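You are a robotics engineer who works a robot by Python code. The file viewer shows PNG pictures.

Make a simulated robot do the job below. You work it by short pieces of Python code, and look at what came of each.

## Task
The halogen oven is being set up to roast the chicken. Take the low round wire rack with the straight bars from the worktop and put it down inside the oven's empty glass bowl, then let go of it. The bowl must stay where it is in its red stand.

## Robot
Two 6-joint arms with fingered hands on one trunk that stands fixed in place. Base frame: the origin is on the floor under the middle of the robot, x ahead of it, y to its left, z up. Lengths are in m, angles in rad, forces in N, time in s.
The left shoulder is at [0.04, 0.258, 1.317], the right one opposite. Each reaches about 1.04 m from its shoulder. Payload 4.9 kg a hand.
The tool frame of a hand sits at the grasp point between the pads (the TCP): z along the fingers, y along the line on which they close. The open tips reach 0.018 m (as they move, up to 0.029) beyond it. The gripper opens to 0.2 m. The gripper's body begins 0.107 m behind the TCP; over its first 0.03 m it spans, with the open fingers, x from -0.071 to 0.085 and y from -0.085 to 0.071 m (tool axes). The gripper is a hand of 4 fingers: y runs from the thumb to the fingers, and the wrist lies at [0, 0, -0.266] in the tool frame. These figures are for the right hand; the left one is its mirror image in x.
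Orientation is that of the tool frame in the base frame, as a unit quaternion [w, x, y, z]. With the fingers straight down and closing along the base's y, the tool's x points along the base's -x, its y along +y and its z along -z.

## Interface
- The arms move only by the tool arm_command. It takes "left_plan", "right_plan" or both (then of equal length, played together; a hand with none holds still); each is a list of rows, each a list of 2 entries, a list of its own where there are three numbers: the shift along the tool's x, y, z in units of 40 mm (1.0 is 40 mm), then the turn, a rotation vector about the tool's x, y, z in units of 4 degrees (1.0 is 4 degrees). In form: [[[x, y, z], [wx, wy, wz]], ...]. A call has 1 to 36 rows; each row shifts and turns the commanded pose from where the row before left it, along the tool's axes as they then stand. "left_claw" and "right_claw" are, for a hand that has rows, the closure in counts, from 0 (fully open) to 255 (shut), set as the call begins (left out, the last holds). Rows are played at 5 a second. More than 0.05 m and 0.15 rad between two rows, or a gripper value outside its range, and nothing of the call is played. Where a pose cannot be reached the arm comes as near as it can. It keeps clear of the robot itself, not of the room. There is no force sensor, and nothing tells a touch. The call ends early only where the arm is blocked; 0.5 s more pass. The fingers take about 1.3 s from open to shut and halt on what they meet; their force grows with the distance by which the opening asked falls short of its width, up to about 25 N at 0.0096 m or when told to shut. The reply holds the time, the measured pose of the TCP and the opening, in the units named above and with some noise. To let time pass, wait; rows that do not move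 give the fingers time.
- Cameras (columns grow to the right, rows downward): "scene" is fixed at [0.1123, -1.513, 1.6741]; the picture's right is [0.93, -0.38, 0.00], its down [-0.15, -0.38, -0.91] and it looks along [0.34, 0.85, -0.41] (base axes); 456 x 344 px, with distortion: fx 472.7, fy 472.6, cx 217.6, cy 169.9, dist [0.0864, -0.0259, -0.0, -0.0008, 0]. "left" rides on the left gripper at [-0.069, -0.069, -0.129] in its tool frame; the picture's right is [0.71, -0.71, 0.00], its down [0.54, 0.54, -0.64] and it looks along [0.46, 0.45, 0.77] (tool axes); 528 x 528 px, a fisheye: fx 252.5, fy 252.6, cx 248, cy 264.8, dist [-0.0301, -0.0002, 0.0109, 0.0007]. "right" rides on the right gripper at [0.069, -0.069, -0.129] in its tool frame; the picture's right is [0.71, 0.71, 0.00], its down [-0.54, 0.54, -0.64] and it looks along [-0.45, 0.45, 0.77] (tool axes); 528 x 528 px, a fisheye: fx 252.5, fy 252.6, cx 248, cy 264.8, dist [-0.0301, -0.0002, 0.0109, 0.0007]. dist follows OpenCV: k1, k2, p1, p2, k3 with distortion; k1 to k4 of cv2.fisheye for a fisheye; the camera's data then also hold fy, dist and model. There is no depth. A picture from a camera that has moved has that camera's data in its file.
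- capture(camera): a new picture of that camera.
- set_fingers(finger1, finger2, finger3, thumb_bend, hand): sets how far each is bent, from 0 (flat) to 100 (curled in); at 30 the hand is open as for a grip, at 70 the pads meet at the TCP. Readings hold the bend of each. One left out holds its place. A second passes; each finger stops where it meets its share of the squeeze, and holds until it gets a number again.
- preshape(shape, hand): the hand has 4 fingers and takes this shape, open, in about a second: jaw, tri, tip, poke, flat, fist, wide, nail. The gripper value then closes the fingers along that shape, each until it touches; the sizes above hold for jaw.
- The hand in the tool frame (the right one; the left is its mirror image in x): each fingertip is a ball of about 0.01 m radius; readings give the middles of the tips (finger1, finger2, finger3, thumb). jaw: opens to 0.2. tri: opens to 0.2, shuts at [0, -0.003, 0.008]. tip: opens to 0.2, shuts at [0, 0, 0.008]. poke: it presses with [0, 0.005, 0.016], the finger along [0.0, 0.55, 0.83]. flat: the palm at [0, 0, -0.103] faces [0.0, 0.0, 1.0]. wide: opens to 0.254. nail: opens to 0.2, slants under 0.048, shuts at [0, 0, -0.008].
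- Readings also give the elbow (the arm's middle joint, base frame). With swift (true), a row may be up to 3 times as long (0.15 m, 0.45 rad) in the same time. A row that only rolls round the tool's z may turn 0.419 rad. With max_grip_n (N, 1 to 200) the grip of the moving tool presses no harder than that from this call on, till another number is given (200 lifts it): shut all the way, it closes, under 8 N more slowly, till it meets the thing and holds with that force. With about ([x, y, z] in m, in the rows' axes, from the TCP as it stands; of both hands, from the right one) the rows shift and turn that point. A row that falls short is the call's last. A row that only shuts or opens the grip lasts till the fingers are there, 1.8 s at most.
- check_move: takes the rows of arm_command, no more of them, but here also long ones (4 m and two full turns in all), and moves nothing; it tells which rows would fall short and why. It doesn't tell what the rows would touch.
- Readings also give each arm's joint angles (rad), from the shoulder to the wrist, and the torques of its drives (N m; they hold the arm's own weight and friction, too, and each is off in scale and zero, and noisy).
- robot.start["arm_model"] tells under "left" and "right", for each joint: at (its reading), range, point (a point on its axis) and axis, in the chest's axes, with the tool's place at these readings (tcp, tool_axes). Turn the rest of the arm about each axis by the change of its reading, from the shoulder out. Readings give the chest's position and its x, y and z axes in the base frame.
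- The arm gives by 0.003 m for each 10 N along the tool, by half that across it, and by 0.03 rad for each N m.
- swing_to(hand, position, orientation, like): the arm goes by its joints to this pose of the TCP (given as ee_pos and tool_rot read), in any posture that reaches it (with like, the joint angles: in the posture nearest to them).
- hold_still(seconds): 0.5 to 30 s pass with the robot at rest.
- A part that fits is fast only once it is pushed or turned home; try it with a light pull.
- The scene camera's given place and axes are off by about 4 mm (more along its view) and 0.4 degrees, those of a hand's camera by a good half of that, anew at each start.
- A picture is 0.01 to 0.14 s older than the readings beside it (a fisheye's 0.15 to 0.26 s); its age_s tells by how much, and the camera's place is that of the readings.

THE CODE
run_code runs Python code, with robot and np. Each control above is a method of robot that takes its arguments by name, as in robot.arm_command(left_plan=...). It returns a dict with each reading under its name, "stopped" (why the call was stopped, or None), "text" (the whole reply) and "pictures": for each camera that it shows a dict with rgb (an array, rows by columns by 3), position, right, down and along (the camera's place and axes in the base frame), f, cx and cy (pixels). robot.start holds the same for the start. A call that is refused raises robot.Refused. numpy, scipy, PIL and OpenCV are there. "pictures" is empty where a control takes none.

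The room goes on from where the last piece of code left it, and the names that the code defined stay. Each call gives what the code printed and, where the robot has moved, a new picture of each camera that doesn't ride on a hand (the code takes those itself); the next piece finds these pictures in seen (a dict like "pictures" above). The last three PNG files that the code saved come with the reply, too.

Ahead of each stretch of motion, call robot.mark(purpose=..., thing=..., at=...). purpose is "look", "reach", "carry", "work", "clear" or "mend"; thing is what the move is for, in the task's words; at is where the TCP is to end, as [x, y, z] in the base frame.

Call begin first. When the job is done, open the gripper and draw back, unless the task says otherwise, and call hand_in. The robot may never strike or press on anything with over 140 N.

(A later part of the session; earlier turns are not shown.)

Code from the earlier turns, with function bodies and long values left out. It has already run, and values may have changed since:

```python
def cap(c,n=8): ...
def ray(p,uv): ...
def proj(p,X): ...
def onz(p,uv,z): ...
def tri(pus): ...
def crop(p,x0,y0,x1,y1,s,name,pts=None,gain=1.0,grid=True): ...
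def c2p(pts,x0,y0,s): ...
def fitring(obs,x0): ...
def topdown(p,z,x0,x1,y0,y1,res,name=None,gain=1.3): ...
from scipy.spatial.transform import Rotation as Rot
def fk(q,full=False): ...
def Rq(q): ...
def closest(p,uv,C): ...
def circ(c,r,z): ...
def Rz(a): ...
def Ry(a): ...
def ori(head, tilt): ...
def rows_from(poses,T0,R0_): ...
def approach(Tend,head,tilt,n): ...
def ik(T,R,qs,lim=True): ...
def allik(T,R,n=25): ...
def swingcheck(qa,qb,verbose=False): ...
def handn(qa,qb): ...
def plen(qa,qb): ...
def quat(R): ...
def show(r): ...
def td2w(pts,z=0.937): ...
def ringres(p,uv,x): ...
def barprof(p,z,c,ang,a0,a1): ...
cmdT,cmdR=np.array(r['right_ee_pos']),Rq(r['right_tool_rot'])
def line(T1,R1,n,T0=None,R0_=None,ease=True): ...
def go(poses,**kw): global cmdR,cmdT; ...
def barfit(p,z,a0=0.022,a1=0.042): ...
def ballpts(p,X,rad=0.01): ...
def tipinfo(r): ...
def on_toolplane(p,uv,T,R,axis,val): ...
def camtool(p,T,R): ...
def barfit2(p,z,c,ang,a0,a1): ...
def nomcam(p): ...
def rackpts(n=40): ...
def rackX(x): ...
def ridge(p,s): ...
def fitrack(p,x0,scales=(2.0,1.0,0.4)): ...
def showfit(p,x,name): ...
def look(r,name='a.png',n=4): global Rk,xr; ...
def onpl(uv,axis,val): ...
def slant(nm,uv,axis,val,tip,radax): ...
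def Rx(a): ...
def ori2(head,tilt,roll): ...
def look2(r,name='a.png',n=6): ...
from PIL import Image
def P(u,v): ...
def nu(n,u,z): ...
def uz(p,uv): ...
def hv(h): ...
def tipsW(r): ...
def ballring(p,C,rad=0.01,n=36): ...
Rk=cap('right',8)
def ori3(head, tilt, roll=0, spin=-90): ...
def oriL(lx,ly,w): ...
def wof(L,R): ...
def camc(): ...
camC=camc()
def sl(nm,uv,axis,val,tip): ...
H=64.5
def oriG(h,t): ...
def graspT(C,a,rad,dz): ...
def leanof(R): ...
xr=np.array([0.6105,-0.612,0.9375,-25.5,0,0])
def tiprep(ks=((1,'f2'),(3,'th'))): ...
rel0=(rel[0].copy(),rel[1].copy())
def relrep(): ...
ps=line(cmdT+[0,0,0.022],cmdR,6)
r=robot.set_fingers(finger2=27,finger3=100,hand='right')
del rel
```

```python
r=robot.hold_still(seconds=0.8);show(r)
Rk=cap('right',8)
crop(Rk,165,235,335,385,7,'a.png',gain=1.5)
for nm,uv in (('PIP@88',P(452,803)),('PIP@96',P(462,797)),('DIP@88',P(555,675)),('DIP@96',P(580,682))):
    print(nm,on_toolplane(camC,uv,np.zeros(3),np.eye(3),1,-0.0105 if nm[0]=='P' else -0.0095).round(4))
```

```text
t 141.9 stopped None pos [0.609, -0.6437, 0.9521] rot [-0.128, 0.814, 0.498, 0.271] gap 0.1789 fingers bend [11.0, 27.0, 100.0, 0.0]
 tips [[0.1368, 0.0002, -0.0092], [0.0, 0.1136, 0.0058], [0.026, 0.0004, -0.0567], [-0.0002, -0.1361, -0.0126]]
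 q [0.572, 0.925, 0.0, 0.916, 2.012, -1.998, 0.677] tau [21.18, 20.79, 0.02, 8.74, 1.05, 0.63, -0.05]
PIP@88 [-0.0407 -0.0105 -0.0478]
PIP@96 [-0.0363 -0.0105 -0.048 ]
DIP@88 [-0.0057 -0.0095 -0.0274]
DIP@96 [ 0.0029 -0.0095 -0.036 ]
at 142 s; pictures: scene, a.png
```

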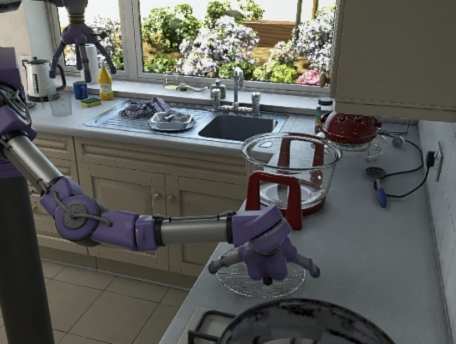

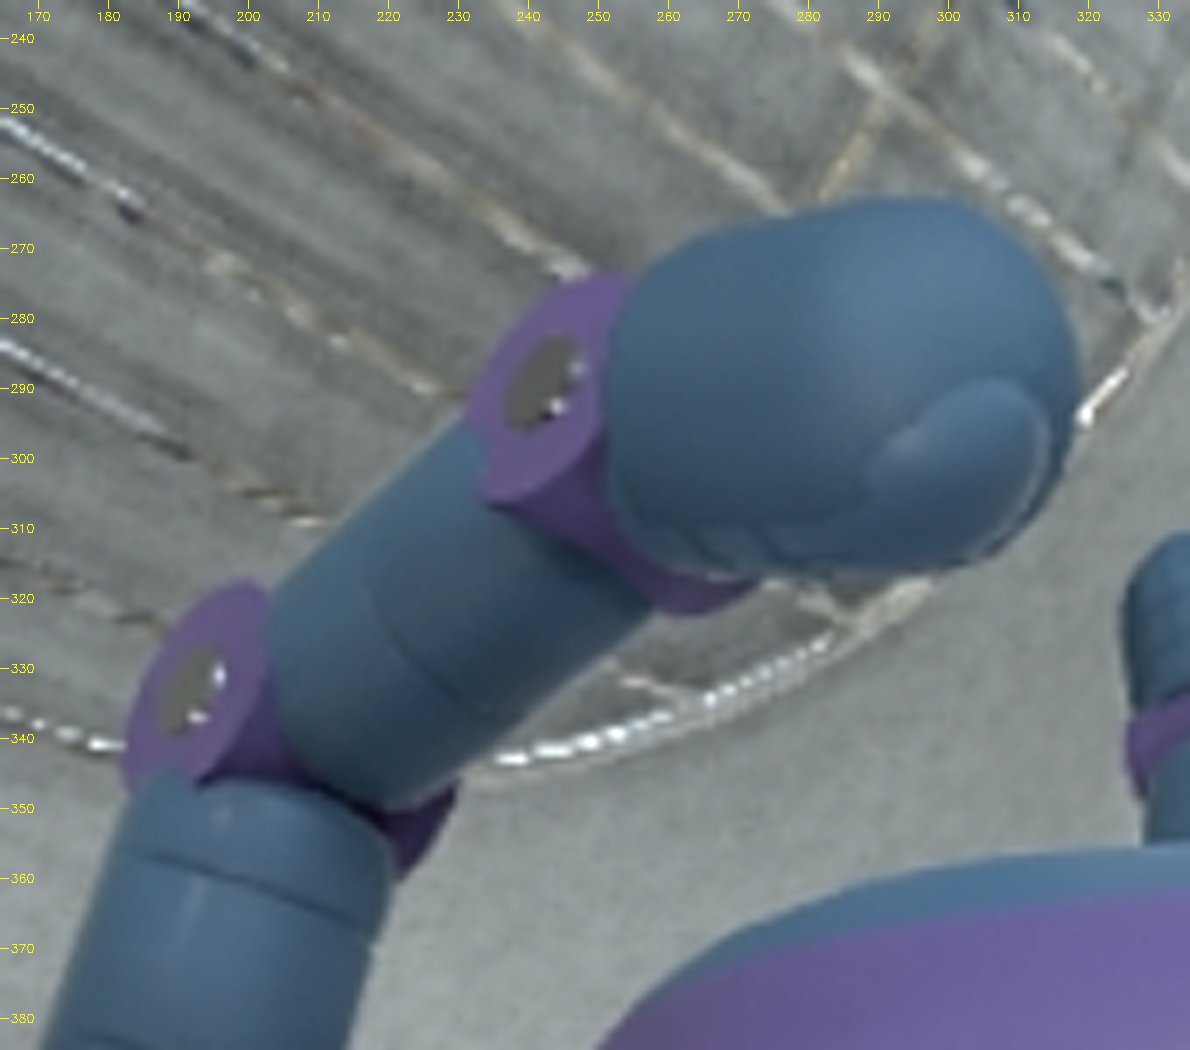

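```python
G_=28.5;Rg=oriG(H,G_);TH=np.array([0.0,-0.1363,-0.0122])
Cf=np.array([0.6079,-0.6063,0.9378])
Tg=graspT(Cf,0.027,0.1310,-0.0035);print(Tg,Tg-np.array(r['right_ee_pos']))
off=np.array([0.0005,-0.0025,0.0003])
ps=line(Tg-off,Rg,7)
ps=[(np.r_[(cmdT+(ps[-1][0]-cmdT)*min(1,(i+1)/4.5))[:2],T[2]],R) for i,(T,R) in enumerate(ps)]
r=go(ps+[ps[-1]]*2)
del rel
look2(r,'a.png',10)
C0=xr[:3].copy();tiprep()
crop(Rk,40,80,130,170,9,'b.png',gain=1.4)
```

```text
[ 0.6043529  -0.63383213  0.93315287] [-0.0046471   0.00986787 -0.01894713]
t 143.7 stopped None pos [0.6033, -0.6345, 0.9324] rot [-0.099, 0.825, 0.506, 0.228] gap 0.1789 fingers bend [11.0, 27.0, 100.0, 0.0]
 tips [[0.1368, 0.0002, -0.0092], [0.0, 0.1136, 0.0058], [0.0265, 0.0004, -0.0574], [-0.0002, -0.1361, -0.0126]]
 q [0.504, 0.915, 0.0, 1.026, 1.913, -1.96, 0.726] tau [21.01, 20.6, 0.14, 8.62, 0.95, 0.5, 0.0]
 err [-0.0006 -0.0032 -0.0005] [ 0.06  0.13 -0.26]
 rack [  0.6078  -0.605    0.9382 -25.3216  -0.3483   0.065 ] score 8.75
 tips in rack frame f2 [ 0.1222 -0.031  -0.0039] th [-0.1281 -0.0285 -0.0033] f1 [0.0095 0.0873 0.0674]
   f1 d [0.0455 0.075  0.0675] radius 0.0878 above plane 0.0674
   f2 d [ 0.0973 -0.0803 -0.0032] radius 0.1261 above plane -0.0039
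   f3 d [-0.0098 -0.0314  0.0571] radius 0.0329 above plane 0.0572
   th d [-0.128   0.029  -0.0041] radius 0.1313 above plane -0.0033
   rack normal [-0.006  0.002  1.   ]
f2 along -0.0306 left -0.1224 z -0.0032 rad 0.1261
th along -0.0289 left 0.128 z -0.0041 rad 0.1312
at 144 s; pictures: scene, a.png, b.png
```

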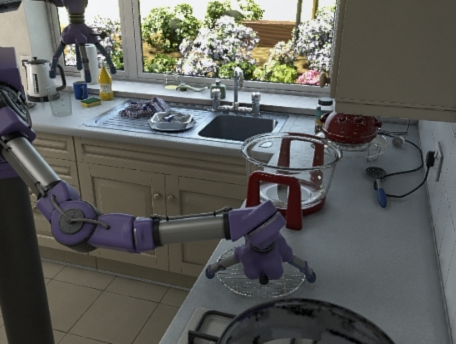

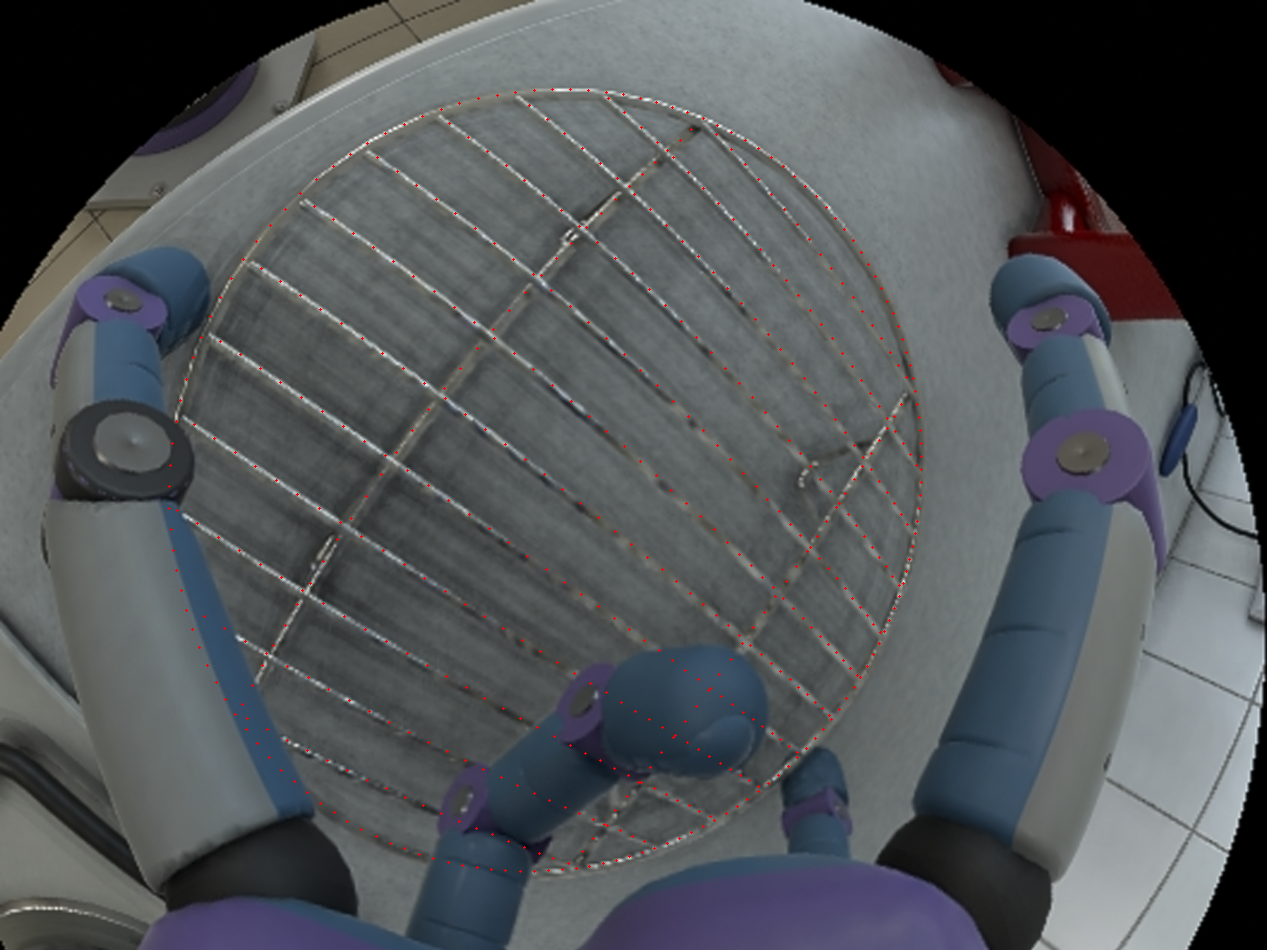

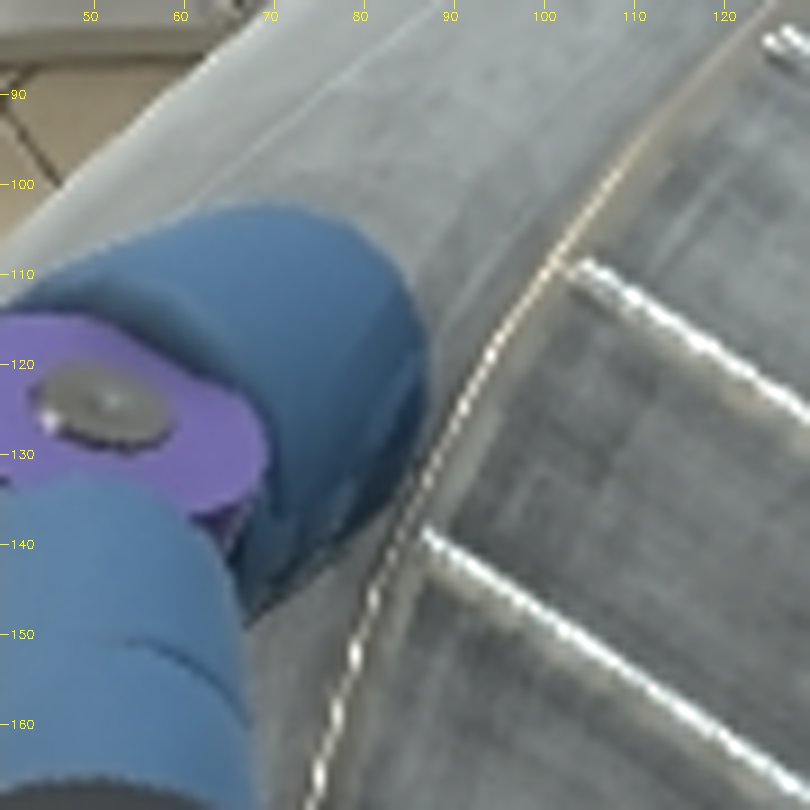

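```python
r=robot.set_fingers(finger2=35,hand='right');show(r)
del rel
look2(r,'a.png',6)
r=robot.hold_still(seconds=0.8);show(r)
look2(r,'a.png',8);C0=xr[:3].copy();tiprep()
rel0=(rel[0].copy(),rel[1].copy())
crop(Rk,40,80,130,170,9,'b.png',gain=1.4)
```

```text
t 145.0 stopped None pos [0.6033, -0.6346, 0.9322] rot [-0.099, 0.825, 0.507, 0.228] gap 0.1804 fingers bend [11.0, 33.0, 100.0, 0.0]
 tips [[0.1368, 0.0002, -0.0092], [0.0001, 0.1015, 0.0084], [0.0265, 0.0004, -0.0574], [0.0003, -0.1402, -0.0131]]
 q [0.504, 0.916, 0.0, 1.028, 1.913, -1.958, 0.726] tau [21.42, 20.66, -0.28, 8.56, 0.94, 0.4, -0.02]
 rack [  0.6085  -0.6031   0.9368 -25.597    0.7814   0.2792] score 6.66
 tips in rack frame f2 [ 0.1108 -0.0306 -0.0034] th [-0.1318 -0.0312 -0.0041] f1 [0.0077 0.0855 0.0684]
   f1 d [0.0446 0.0731 0.0687] radius 0.0859 above plane 0.0684
   f2 d [ 0.0867 -0.0754 -0.005 ] radius 0.115 above plane -0.0034
   f3 d [-0.0106 -0.0334  0.0584] radius 0.0346 above plane 0.0586
   th d [-0.1324  0.0289 -0.0025] radius 0.1355 above plane -0.0041
   rack normal [ 0.01 -0.01  1.  ]
t 145.8 stopped None pos [0.6034, -0.6345, 0.9322] rot [-0.099, 0.825, 0.507, 0.228] gap 0.1805 fingers bend [11.0, 33.0, 100.0, 0.0]
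 tips [[0.1368, 0.0002, -0.0092], [0.0005, 0.1007, 0.0081], [0.0265, 0.0004, -0.0574], [0.0003, -0.1402, -0.0131]]
 q [0.504, 0.916, 0.0, 1.026, 1.913, -1.958, 0.724] tau [21.42, 20.48, -0.07, 8.97, 1.0, 0.56, -0.03]
 rack [  0.6021  -0.5998   0.9382 -25.9071  -0.3782   0.1021] score 9.04
 tips in rack frame f2 [ 0.1173 -0.0298 -0.0067] th [-0.1245 -0.0319 -0.003 ] f1 [0.0159 0.0853 0.0671]
   f1 d [0.0511 0.0699 0.0673] radius 0.0868 above plane 0.0671
   f2 d [ 0.0925 -0.078  -0.006 ] radius 0.121 above plane -0.0067
   f3 d [-0.0041 -0.0365  0.057 ] radius 0.0368 above plane 0.057
   th d [-0.1259  0.0257 -0.0039] radius 0.1285 above plane -0.003
   rack normal [-0.007  0.001  1.   ]
f2 along -0.0306 left -0.1171 z -0.006 rad 0.121
th along -0.031 left 0.1247 z -0.0039 rad 0.1285
at 146 s; pictures: scene, a.png, b.png
```

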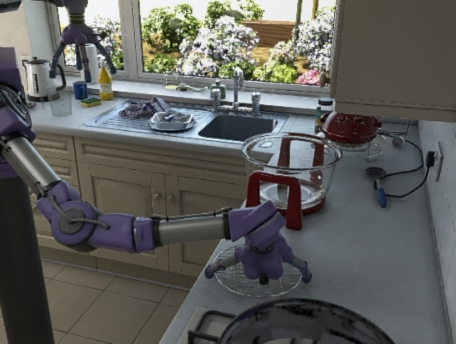

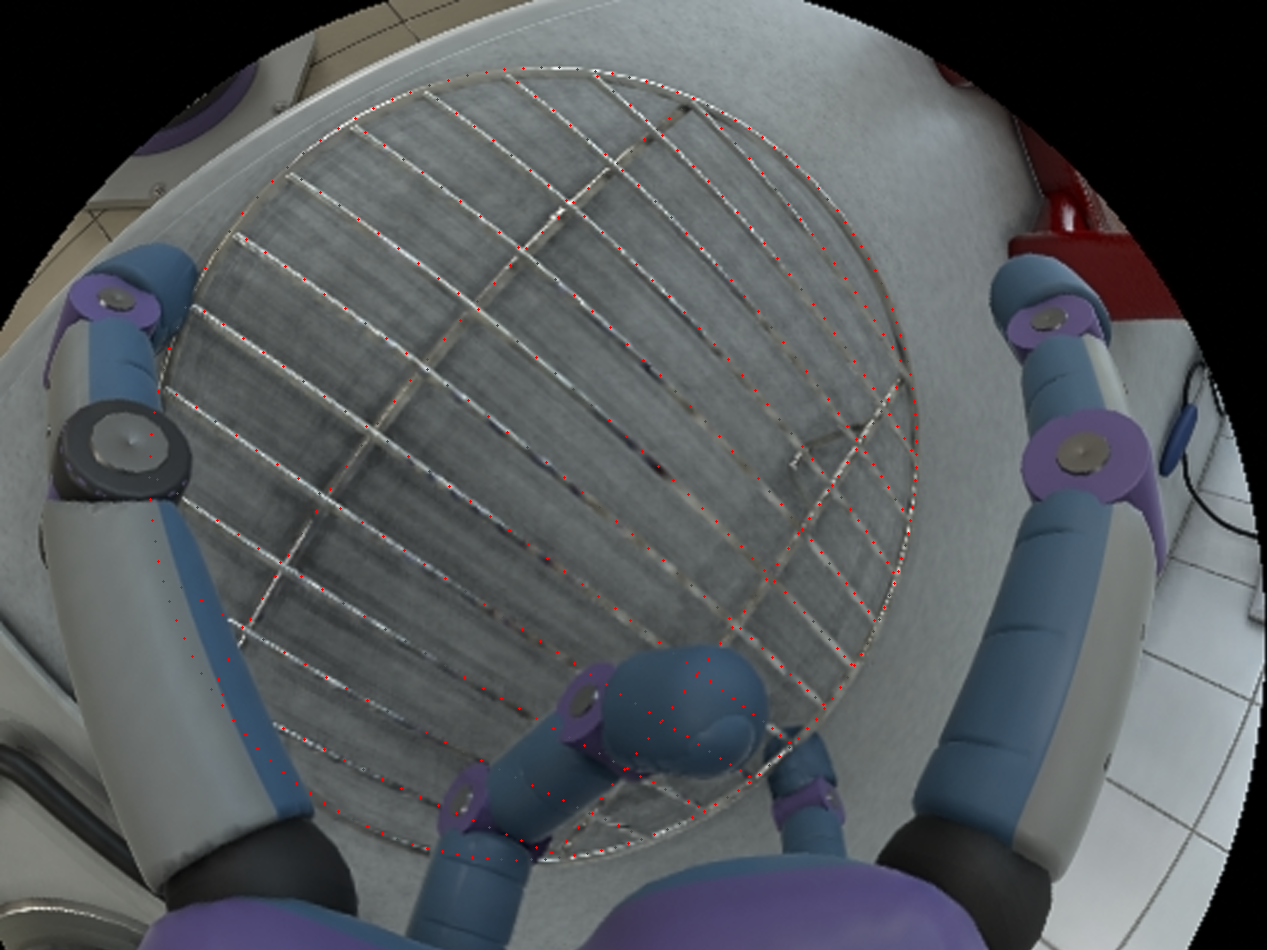

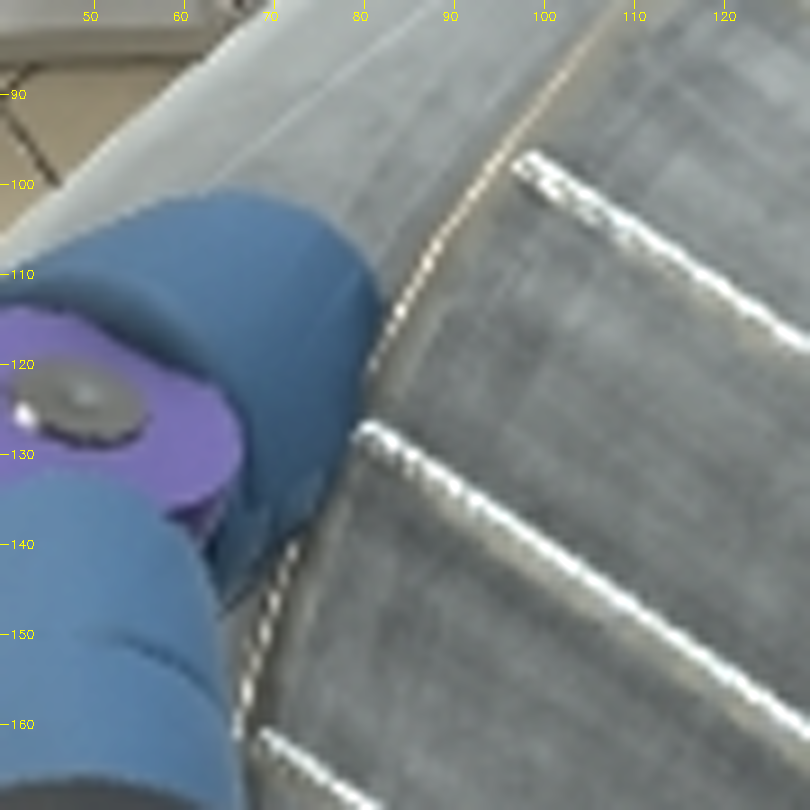

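```python
robot.mark(purpose="carry",thing="low round wire rack",at=[0.872,-0.268,1.0])
ps=line(cmdT+[0,0,0.005],cmdR,3)
r=go(ps+[ps[-1]]*2)
look2(r,'a.png',8);relrep()
crop(Rk,40,80,130,170,9,'b.png',gain=1.4)
```

```text
t 146.8 stopped None pos [0.6049, -0.6331, 0.9387] rot [-0.099, 0.825, 0.507, 0.228] gap 0.1806 fingers bend [11.0, 33.0, 100.0, 0.0]
 tips [[0.1368, 0.0002, -0.0092], [0.0005, 0.1007, 0.0081], [0.0265, 0.0004, -0.0574], [0.0003, -0.1402, -0.0131]]
 q [0.508, 0.92, 0.0, 1.033, 1.92, -1.967, 0.737] tau [21.9, 21.13, -0.1, 8.69, 1.01, 0.54, -0.03]
 err [ 0.001  -0.0018  0.0008] [ 0.03  0.12 -0.16]
 rack [  0.6032  -0.6004   0.9419 -25.9424  -0.233   -2.9724] score 8.5
 tips in rack frame f2 [ 0.1168 -0.0275 -0.0051] th [-0.125  -0.0299 -0.0021] f1 [0.0152 0.0835 0.0745]
   f1 d [0.0515 0.0719 0.0701] radius 0.0848 above plane 0.0745
   f2 d [ 0.0929 -0.076  -0.0032] radius 0.12 above plane -0.0051
   f3 d [-0.0037 -0.0345  0.0598] radius 0.0377 above plane 0.058
   th d [-0.1255  0.0277 -0.0011] radius 0.1285 above plane -0.0021
   rack normal [0.019 0.048 0.999]
 in-hand shift along/left/up [-0.002  -0.0005 -0.0028] turn about along/left/up [ 0.16  3.07 -0.05]
at 147 s; pictures: scene, a.png, b.png
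```

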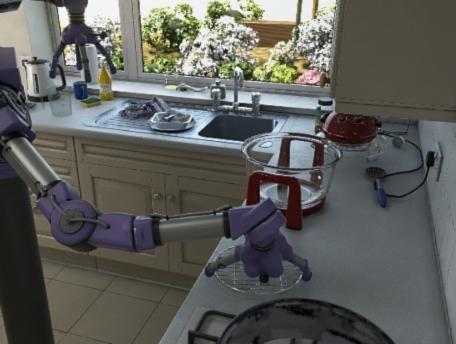

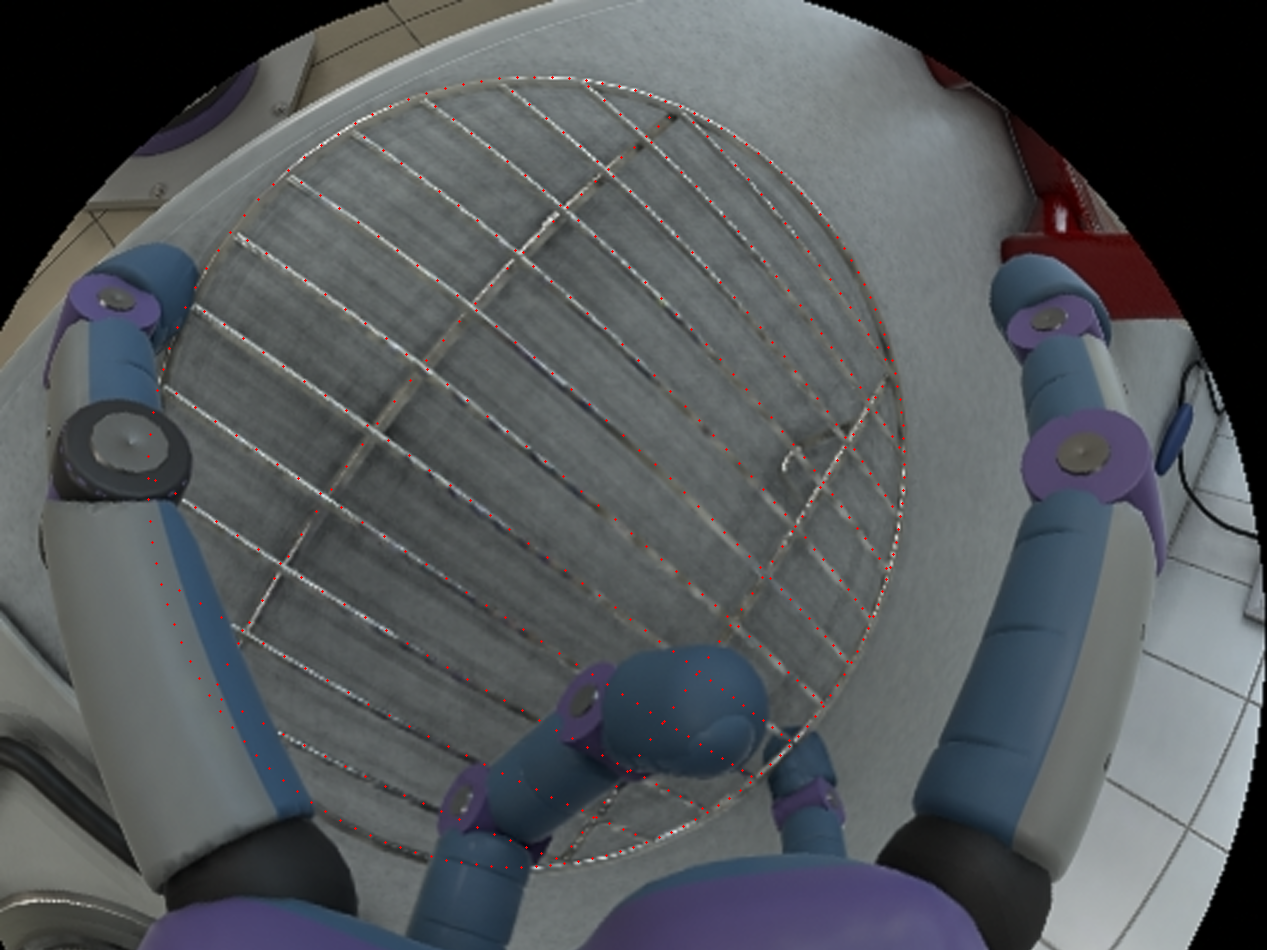

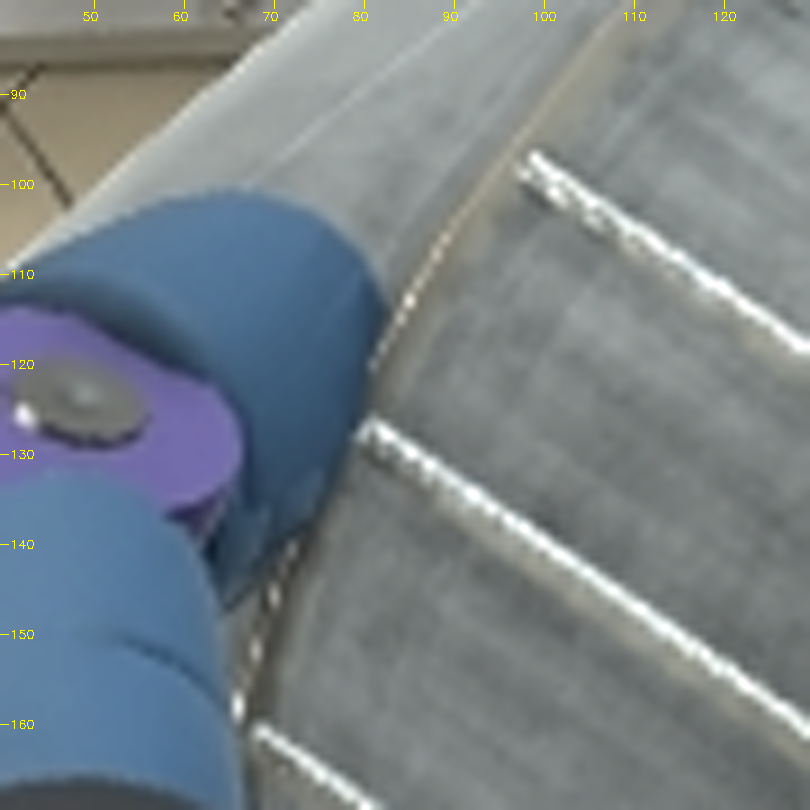

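```python
ps=line(cmdT+[0,0,0.012],cmdR,5)
r=go(ps+[ps[-1]]*2)
look2(r,'a.png',8);relrep()
crop(Rk,40,80,130,170,9,'b.png',gain=1.4)
```

```text
t 148.3 stopped None pos [0.6045, -0.6341, 0.9513] rot [-0.099, 0.825, 0.508, 0.228] gap 0.1806 fingers bend [11.0, 33.0, 100.0, 0.0]
 tips [[0.1368, 0.0002, -0.0092], [0.0005, 0.1007, 0.0081], [0.0265, 0.0004, -0.0574], [0.0003, -0.1402, -0.0131]]
 q [0.515, 0.93, 0.0, 1.051, 1.937, -1.99, 0.766] tau [22.38, 21.2, -0.01, 8.99, 1.08, 0.65, 0.01]
 err [ 0.0006 -0.0028  0.0014] [ 0.01  0.11 -0.07]
 rack [  0.6028  -0.6005   0.9491 -26.0005  -0.3582  -9.9518] score 8.03
 tips in rack frame f2 [ 0.1172 -0.0281 -0.0034] th [-0.1245 -0.0316 -0.0004] f1 [0.0154 0.0721 0.0892]
   f1 d [0.0513 0.0711 0.0755] radius 0.0737 above plane 0.0892
   f2 d [ 0.093  -0.0768  0.0022] radius 0.1206 above plane -0.0034
   f3 d [-0.0037 -0.0354  0.0652] radius 0.046 above plane 0.0583
   th d [-0.1256  0.0266  0.0042] radius 0.1285 above plane -0.0004
   rack normal [0.07  0.158 0.985]
 in-hand shift along/left/up [-0.0011 -0.0002 -0.0081] turn about along/left/up [ 0.09 10.03 -0.25]
at 148 s; pictures: scene, a.png, b.png
```

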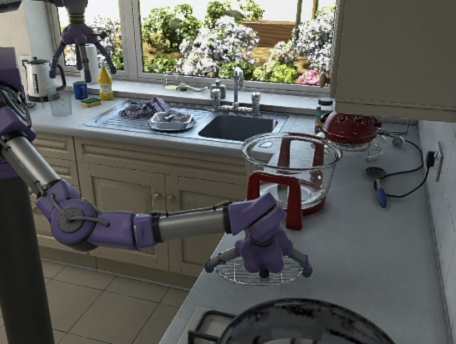

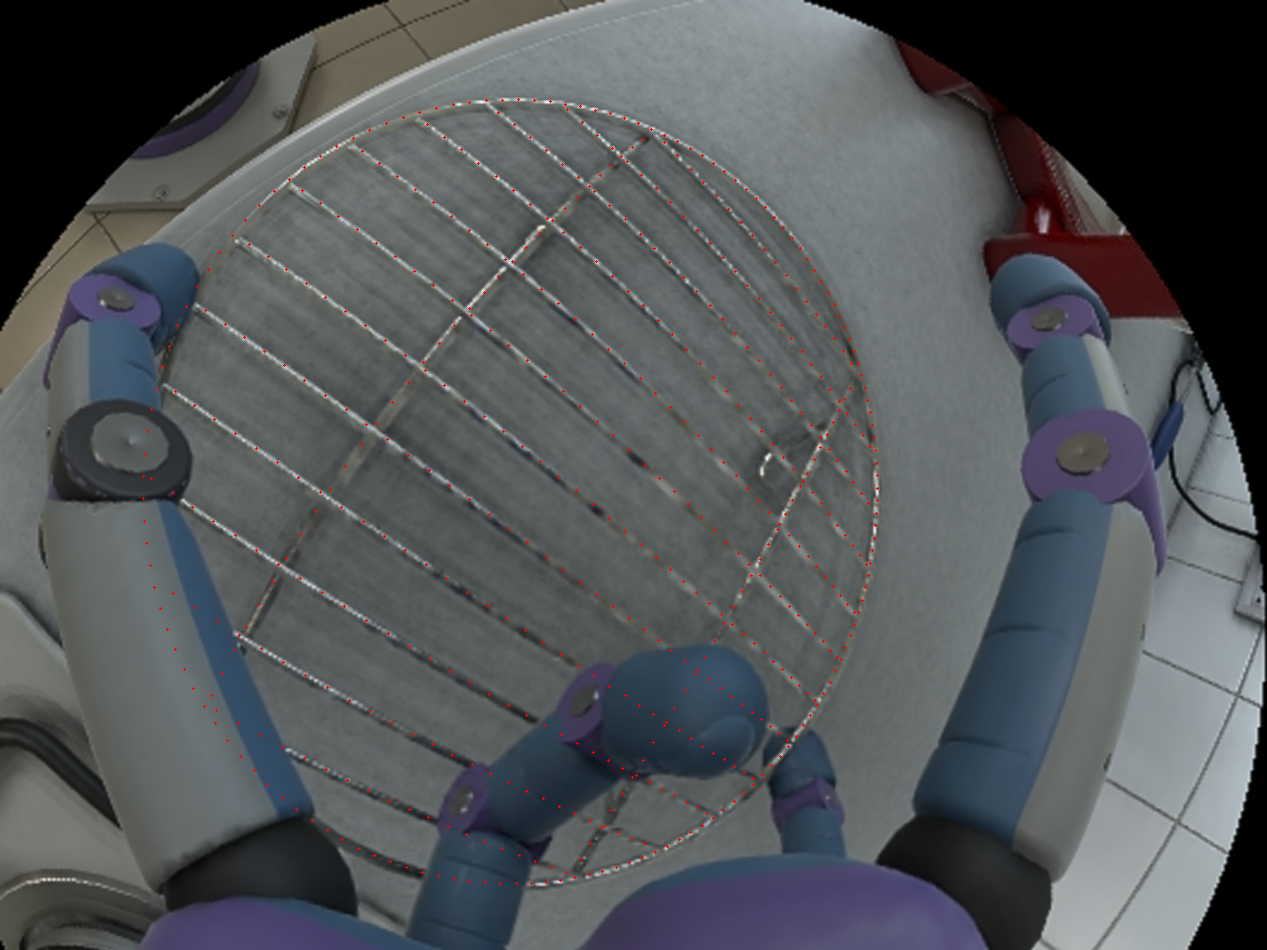

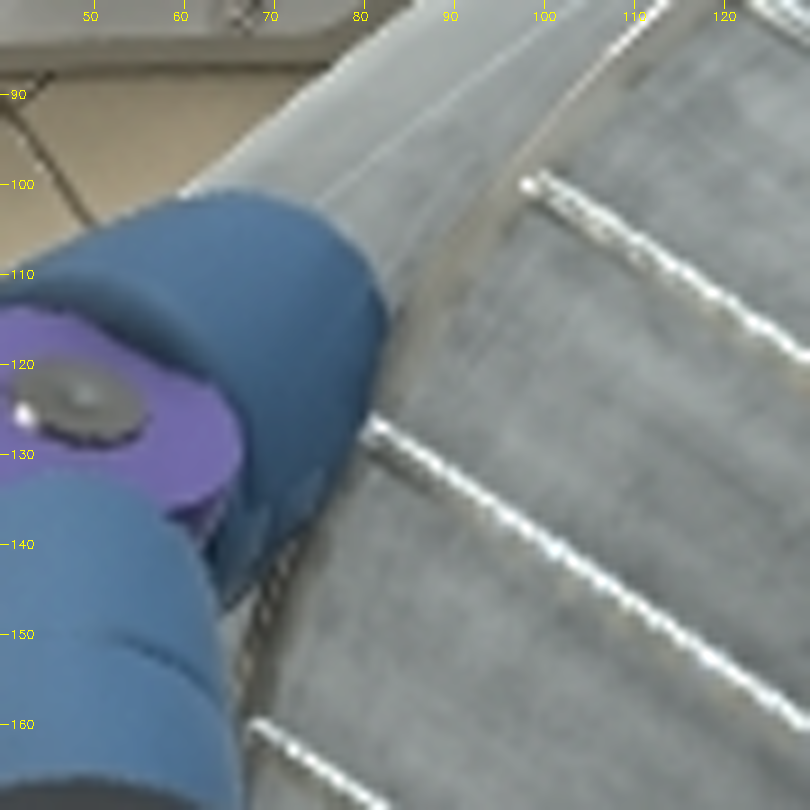

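```python
def intool():
    A=np.stack([Rk['right'],Rk['down'],Rk['along']],1);B=np.stack([camC['right'],camC['down'],camC['along']],1)
    M=B@A.T;Rr=Rot.from_euler('ZYX',xr[3:],degrees=True).as_matrix()
    Ct=camC['position']+M@(xr[:3]-Rk['position']);Rt=M@Rr
    out=[]
    for k in (1,3):
        d=Rt.T@(np.array(r['right_fingertips'][k])-Ct);out.append(np.r_[d,np.hypot(d[0],d[1])].round(4))
    print(' in tool: centre',Ct.round(4),'rel tilt',np.degrees(np.arctan2(Rt[0,2],-Rt[2,2])).round(2),'f2',out[0],'th',out[1])
    return Ct,Rt
intool();Rk10=Rk
ps=line(cmdT+[0,0,0.014],cmdR,5)
r=go(ps+[ps[-1]]*2)
look2(r,'a.png',8);intool()
crop(Rk,40,80,130,170,9,'b.png',gain=1.4)
```

```text
in tool: centre [ 0.0257 -0.0201  0.0136] rel tilt 38.55 f2 [ 0.1201 -0.0284 -0.0046  0.1234] th [-0.1217 -0.0313 -0.0016  0.1257]
t 149.8 stopped None pos [0.6035, -0.6346, 0.9626] rot [-0.101, 0.825, 0.507, 0.229] gap 0.1792 fingers bend [11.0, 35.0, 100.0, 0.0]
 tips [[0.1368, 0.0002, -0.0092], [0.0, 0.0976, 0.0075], [0.0265, 0.0004, -0.0574], [0.0, -0.1367, -0.0128]]
 q [0.522, 0.942, 0.0, 1.063, 1.96, -2.016, 0.792] tau [21.29, 19.78, -0.09, 8.46, 0.84, 0.62, -0.02]
 err [-0.0004 -0.0033 -0.0013] [ 0.28  0.14 -0.12]
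 rack [  0.5981  -0.5946   0.9369 -25.2633  -0.3227   0.0909] score 10.31
 tips in rack frame f2 [ 0.12   -0.0346  0.025 ] th [-0.1151 -0.0339  0.0287] f1 [0.0231 0.0819 0.0992]
   f1 d [0.0552 0.0643 0.0995] radius 0.0851 above plane 0.0992
   f2 d [ 0.0936 -0.0825  0.0256] radius 0.1249 above plane 0.025
   f3 d [ 0.0001 -0.0422  0.0887] radius 0.0423 above plane 0.0887
   th d [-0.1187  0.0185  0.028 ] radius 0.12 above plane 0.0287
   rack normal [-0.006  0.001  1.   ]
 in tool: centre [ 0.0179 -0.0279  0.0373] rel tilt 28.55 f2 [ 0.1227 -0.0356  0.0253  0.1277] th [-0.1124 -0.0346  0.0286  0.1176]
at 150 s; pictures: scene, a.png, b.png
```

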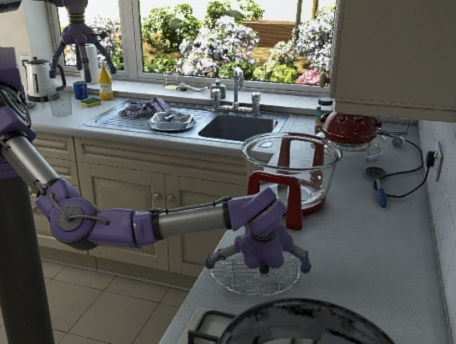

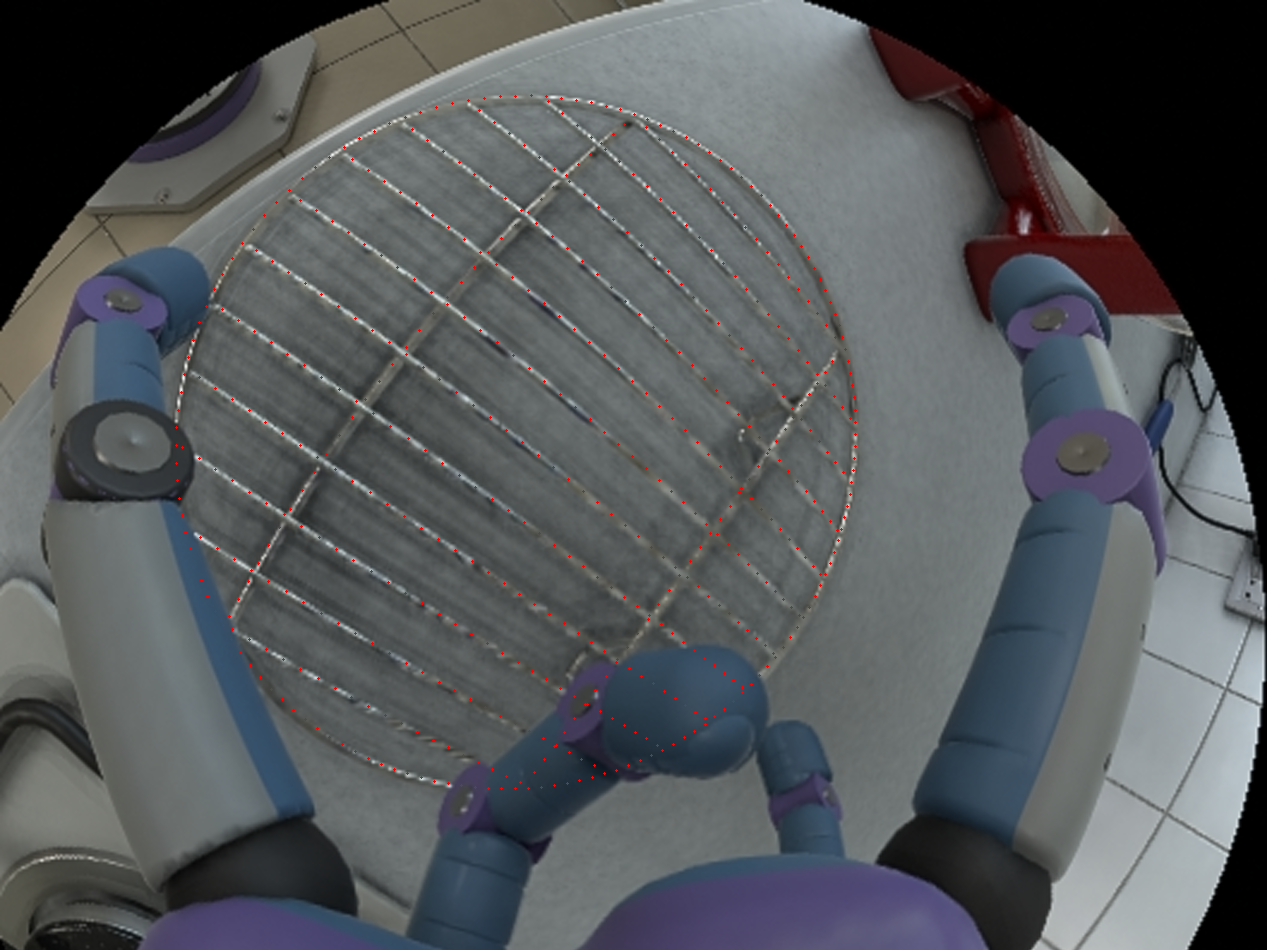

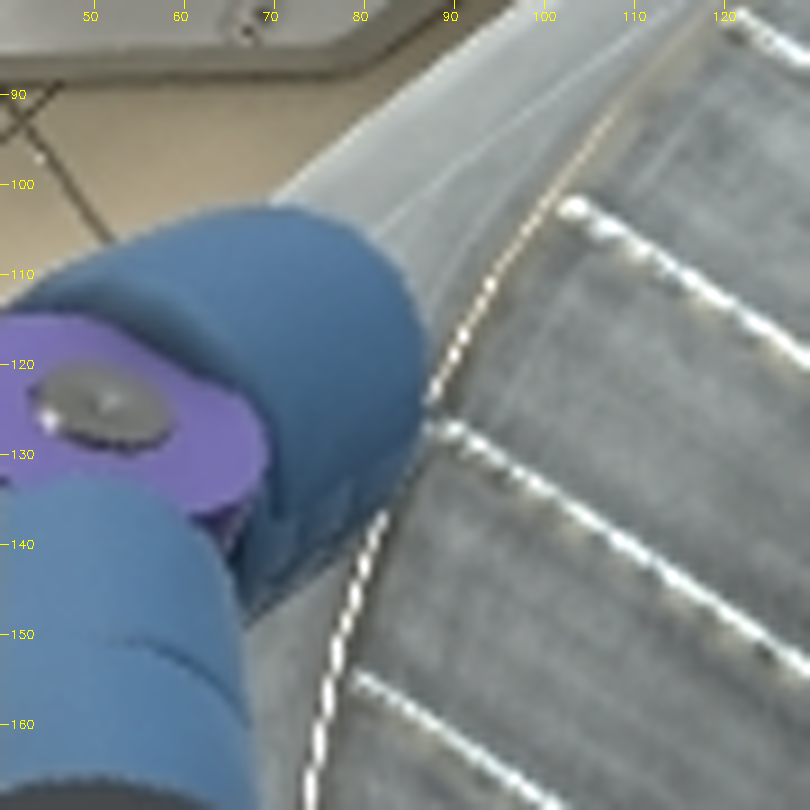

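```python
C0=np.array([0.5961,-0.5935,0.937]);W0=64.7
Rv=ori(W0,0)
robot.mark(purpose="mend",thing="low round wire rack",at=[0.596,-0.5935,0.934])
off=np.array([0.0005,-0.0025,-0.0003])
Tp=C0+[0,0,0.030]-off
zs=[0.976,0.988,0.995,0.997,0.994,0.987,0.979,0.972,Tp[2]]
ps=line(Tp,Rv,9);ps=[(np.r_[T[:2],z],R) for (T,R),z in zip(ps,zs)]
q=np.array(r['right_joint angles'])
for T,R in ps:q,e=ik(T,R,q)
print(q.round(2),e)
for th in (20,22,24):
    for z in (1.19,1.1,1.0):
        qq,e=ik(np.array([0.90,-0.254,z]),oriL(th,0,45),[1.2,0,0,0.6,0.5,-1.8,1.4]);print(th,z,qq.round(2),round(e,4))
r=go(ps+[ps[-1]]*2,right_claw=0,max_grip_n=25)
del rel
look2(r,'a.png',8)
```

```text
[ 0.61  0.71  0.    1.31  1.68 -2.59  1.31] 2.449786167829399e-12
20 1.19 [ 1.64 -0.01  0.    0.17  0.54 -1.75  1.33] 0.0031
20 1.1 [ 1.41 -0.01  0.    0.4   0.54 -1.75  1.33] 0.0
20 1.0 [ 1.31 -0.01  0.    0.34  0.45 -1.55  1.25] 0.0
22 1.19 [ 1.52 -0.01  0.    0.4   0.59 -1.86  1.38] 0.0
22 1.1 [ 1.33 -0.01  0.    0.55  0.56 -1.8   1.35] 0.0
22 1.0 [ 1.22 -0.01  0.    0.51  0.47 -1.6   1.27] 0.0
24 1.19 [ 1.44 -0.01  0.    0.55  0.61 -1.91  1.41] 0.0
24 1.1 [ 1.27 -0.01  0.    0.65  0.57 -1.82  1.36] 0.0
24 1.0 [ 1.15 -0.01  0.    0.62  0.48 -1.62  1.27] 0.0
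t 152.4 stopped None pos [0.596, -0.5945, 0.9662] rot [-0.004, 0.846, 0.534, 0.003] gap 0.2533 wide bend [11.0, 12.0, 12.0, 0.0]
 tips [[0.1382, -0.0006, -0.009], [0.0001, 0.1374, -0.0083], [-0.1373, 0.0001, -0.009], [0.0, -0.1367, -0.0128]]
 q [0.62, 0.714, 0.0, 1.285, 1.67, -2.58, 1.293] tau [24.66, 15.43, -0.18, 9.31, -0.05, -0.1, -0.1]
 err [ 0.0004 -0.0035 -0.0011] [ 0.57 -0.05 -0.18]
 rack [  0.5991  -0.5975   0.9294 -25.7139   1.9984  -3.2908] score 0.8
 tips in rack frame f2 [ 0.1317 -0.0009  0.0492] th [-0.1424 -0.002   0.0451] f1 [-0.0069  0.1365  0.0548]
   f1 d [0.0558 0.1279 0.0471] radius 0.1367 above plane 0.0548
   f2 d [ 0.121  -0.0561  0.0446] radius 0.1317 above plane 0.0492
   f3 d [-0.0621 -0.1211  0.0445] radius 0.1385 above plane 0.0365
   th d [-0.1265  0.0616  0.0501] radius 0.1424 above plane 0.0451
   rack normal [0.056 0.037 0.998]
at 153 s; pictures: scene, a.png
```

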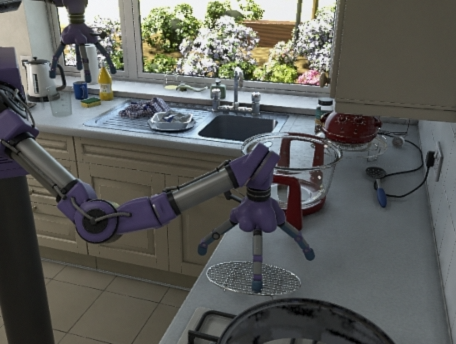

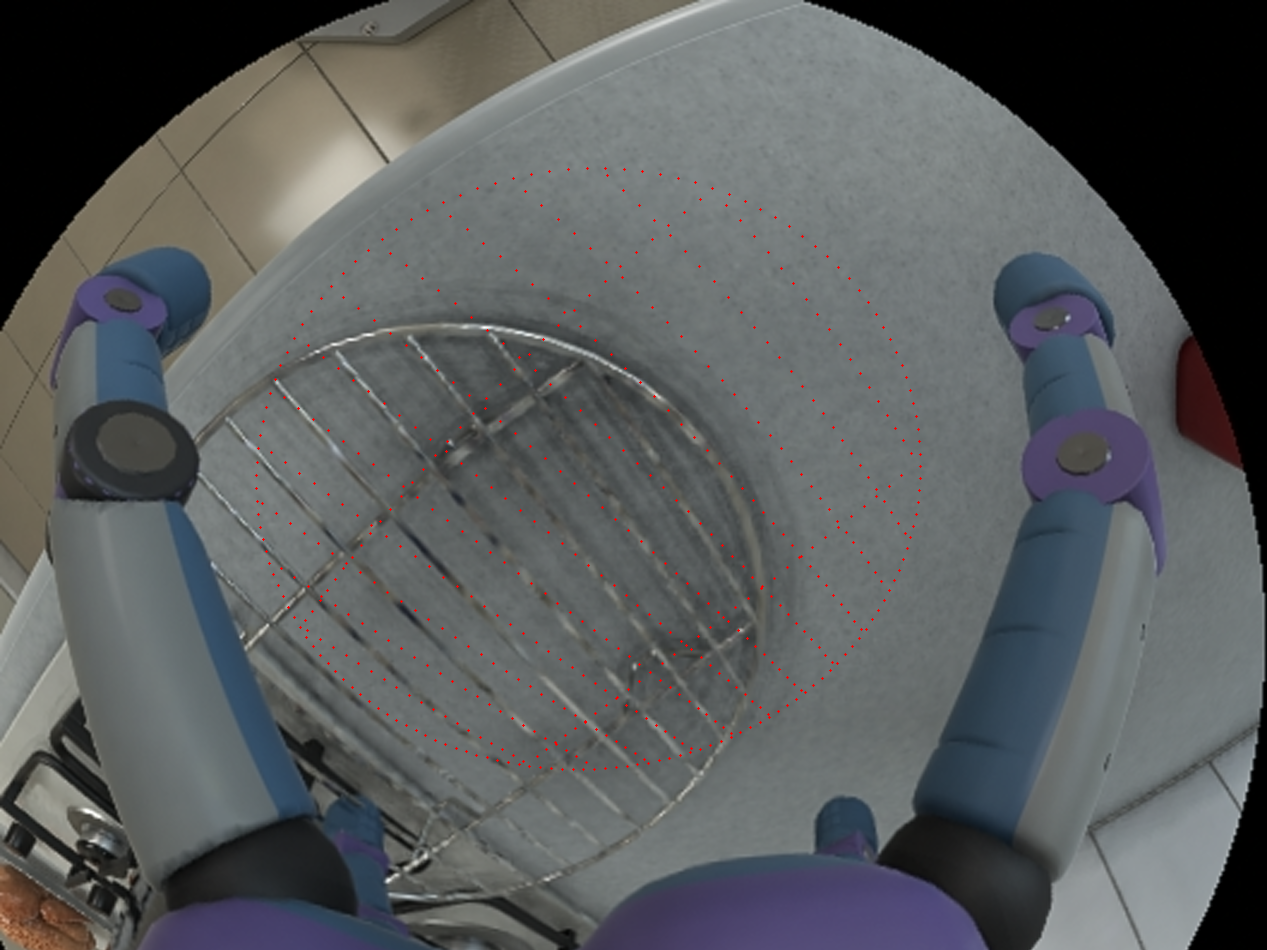

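```python
Rk=cap('right',8);S=cap('scene',10);S['cx']-=1.2
Image.fromarray(Rk['rgb']).resize((1267,1267),Image.LANCZOS).crop((0,0,1267,1050)).save('a.png')
crop(Rk,90,280,240,410,7,'b.png',gain=1.6)
crop(S,190,220,330,310,9,'c.png',gain=1.5)
```

```text
at 153 s; pictures: a.png, b.png, c.png
```

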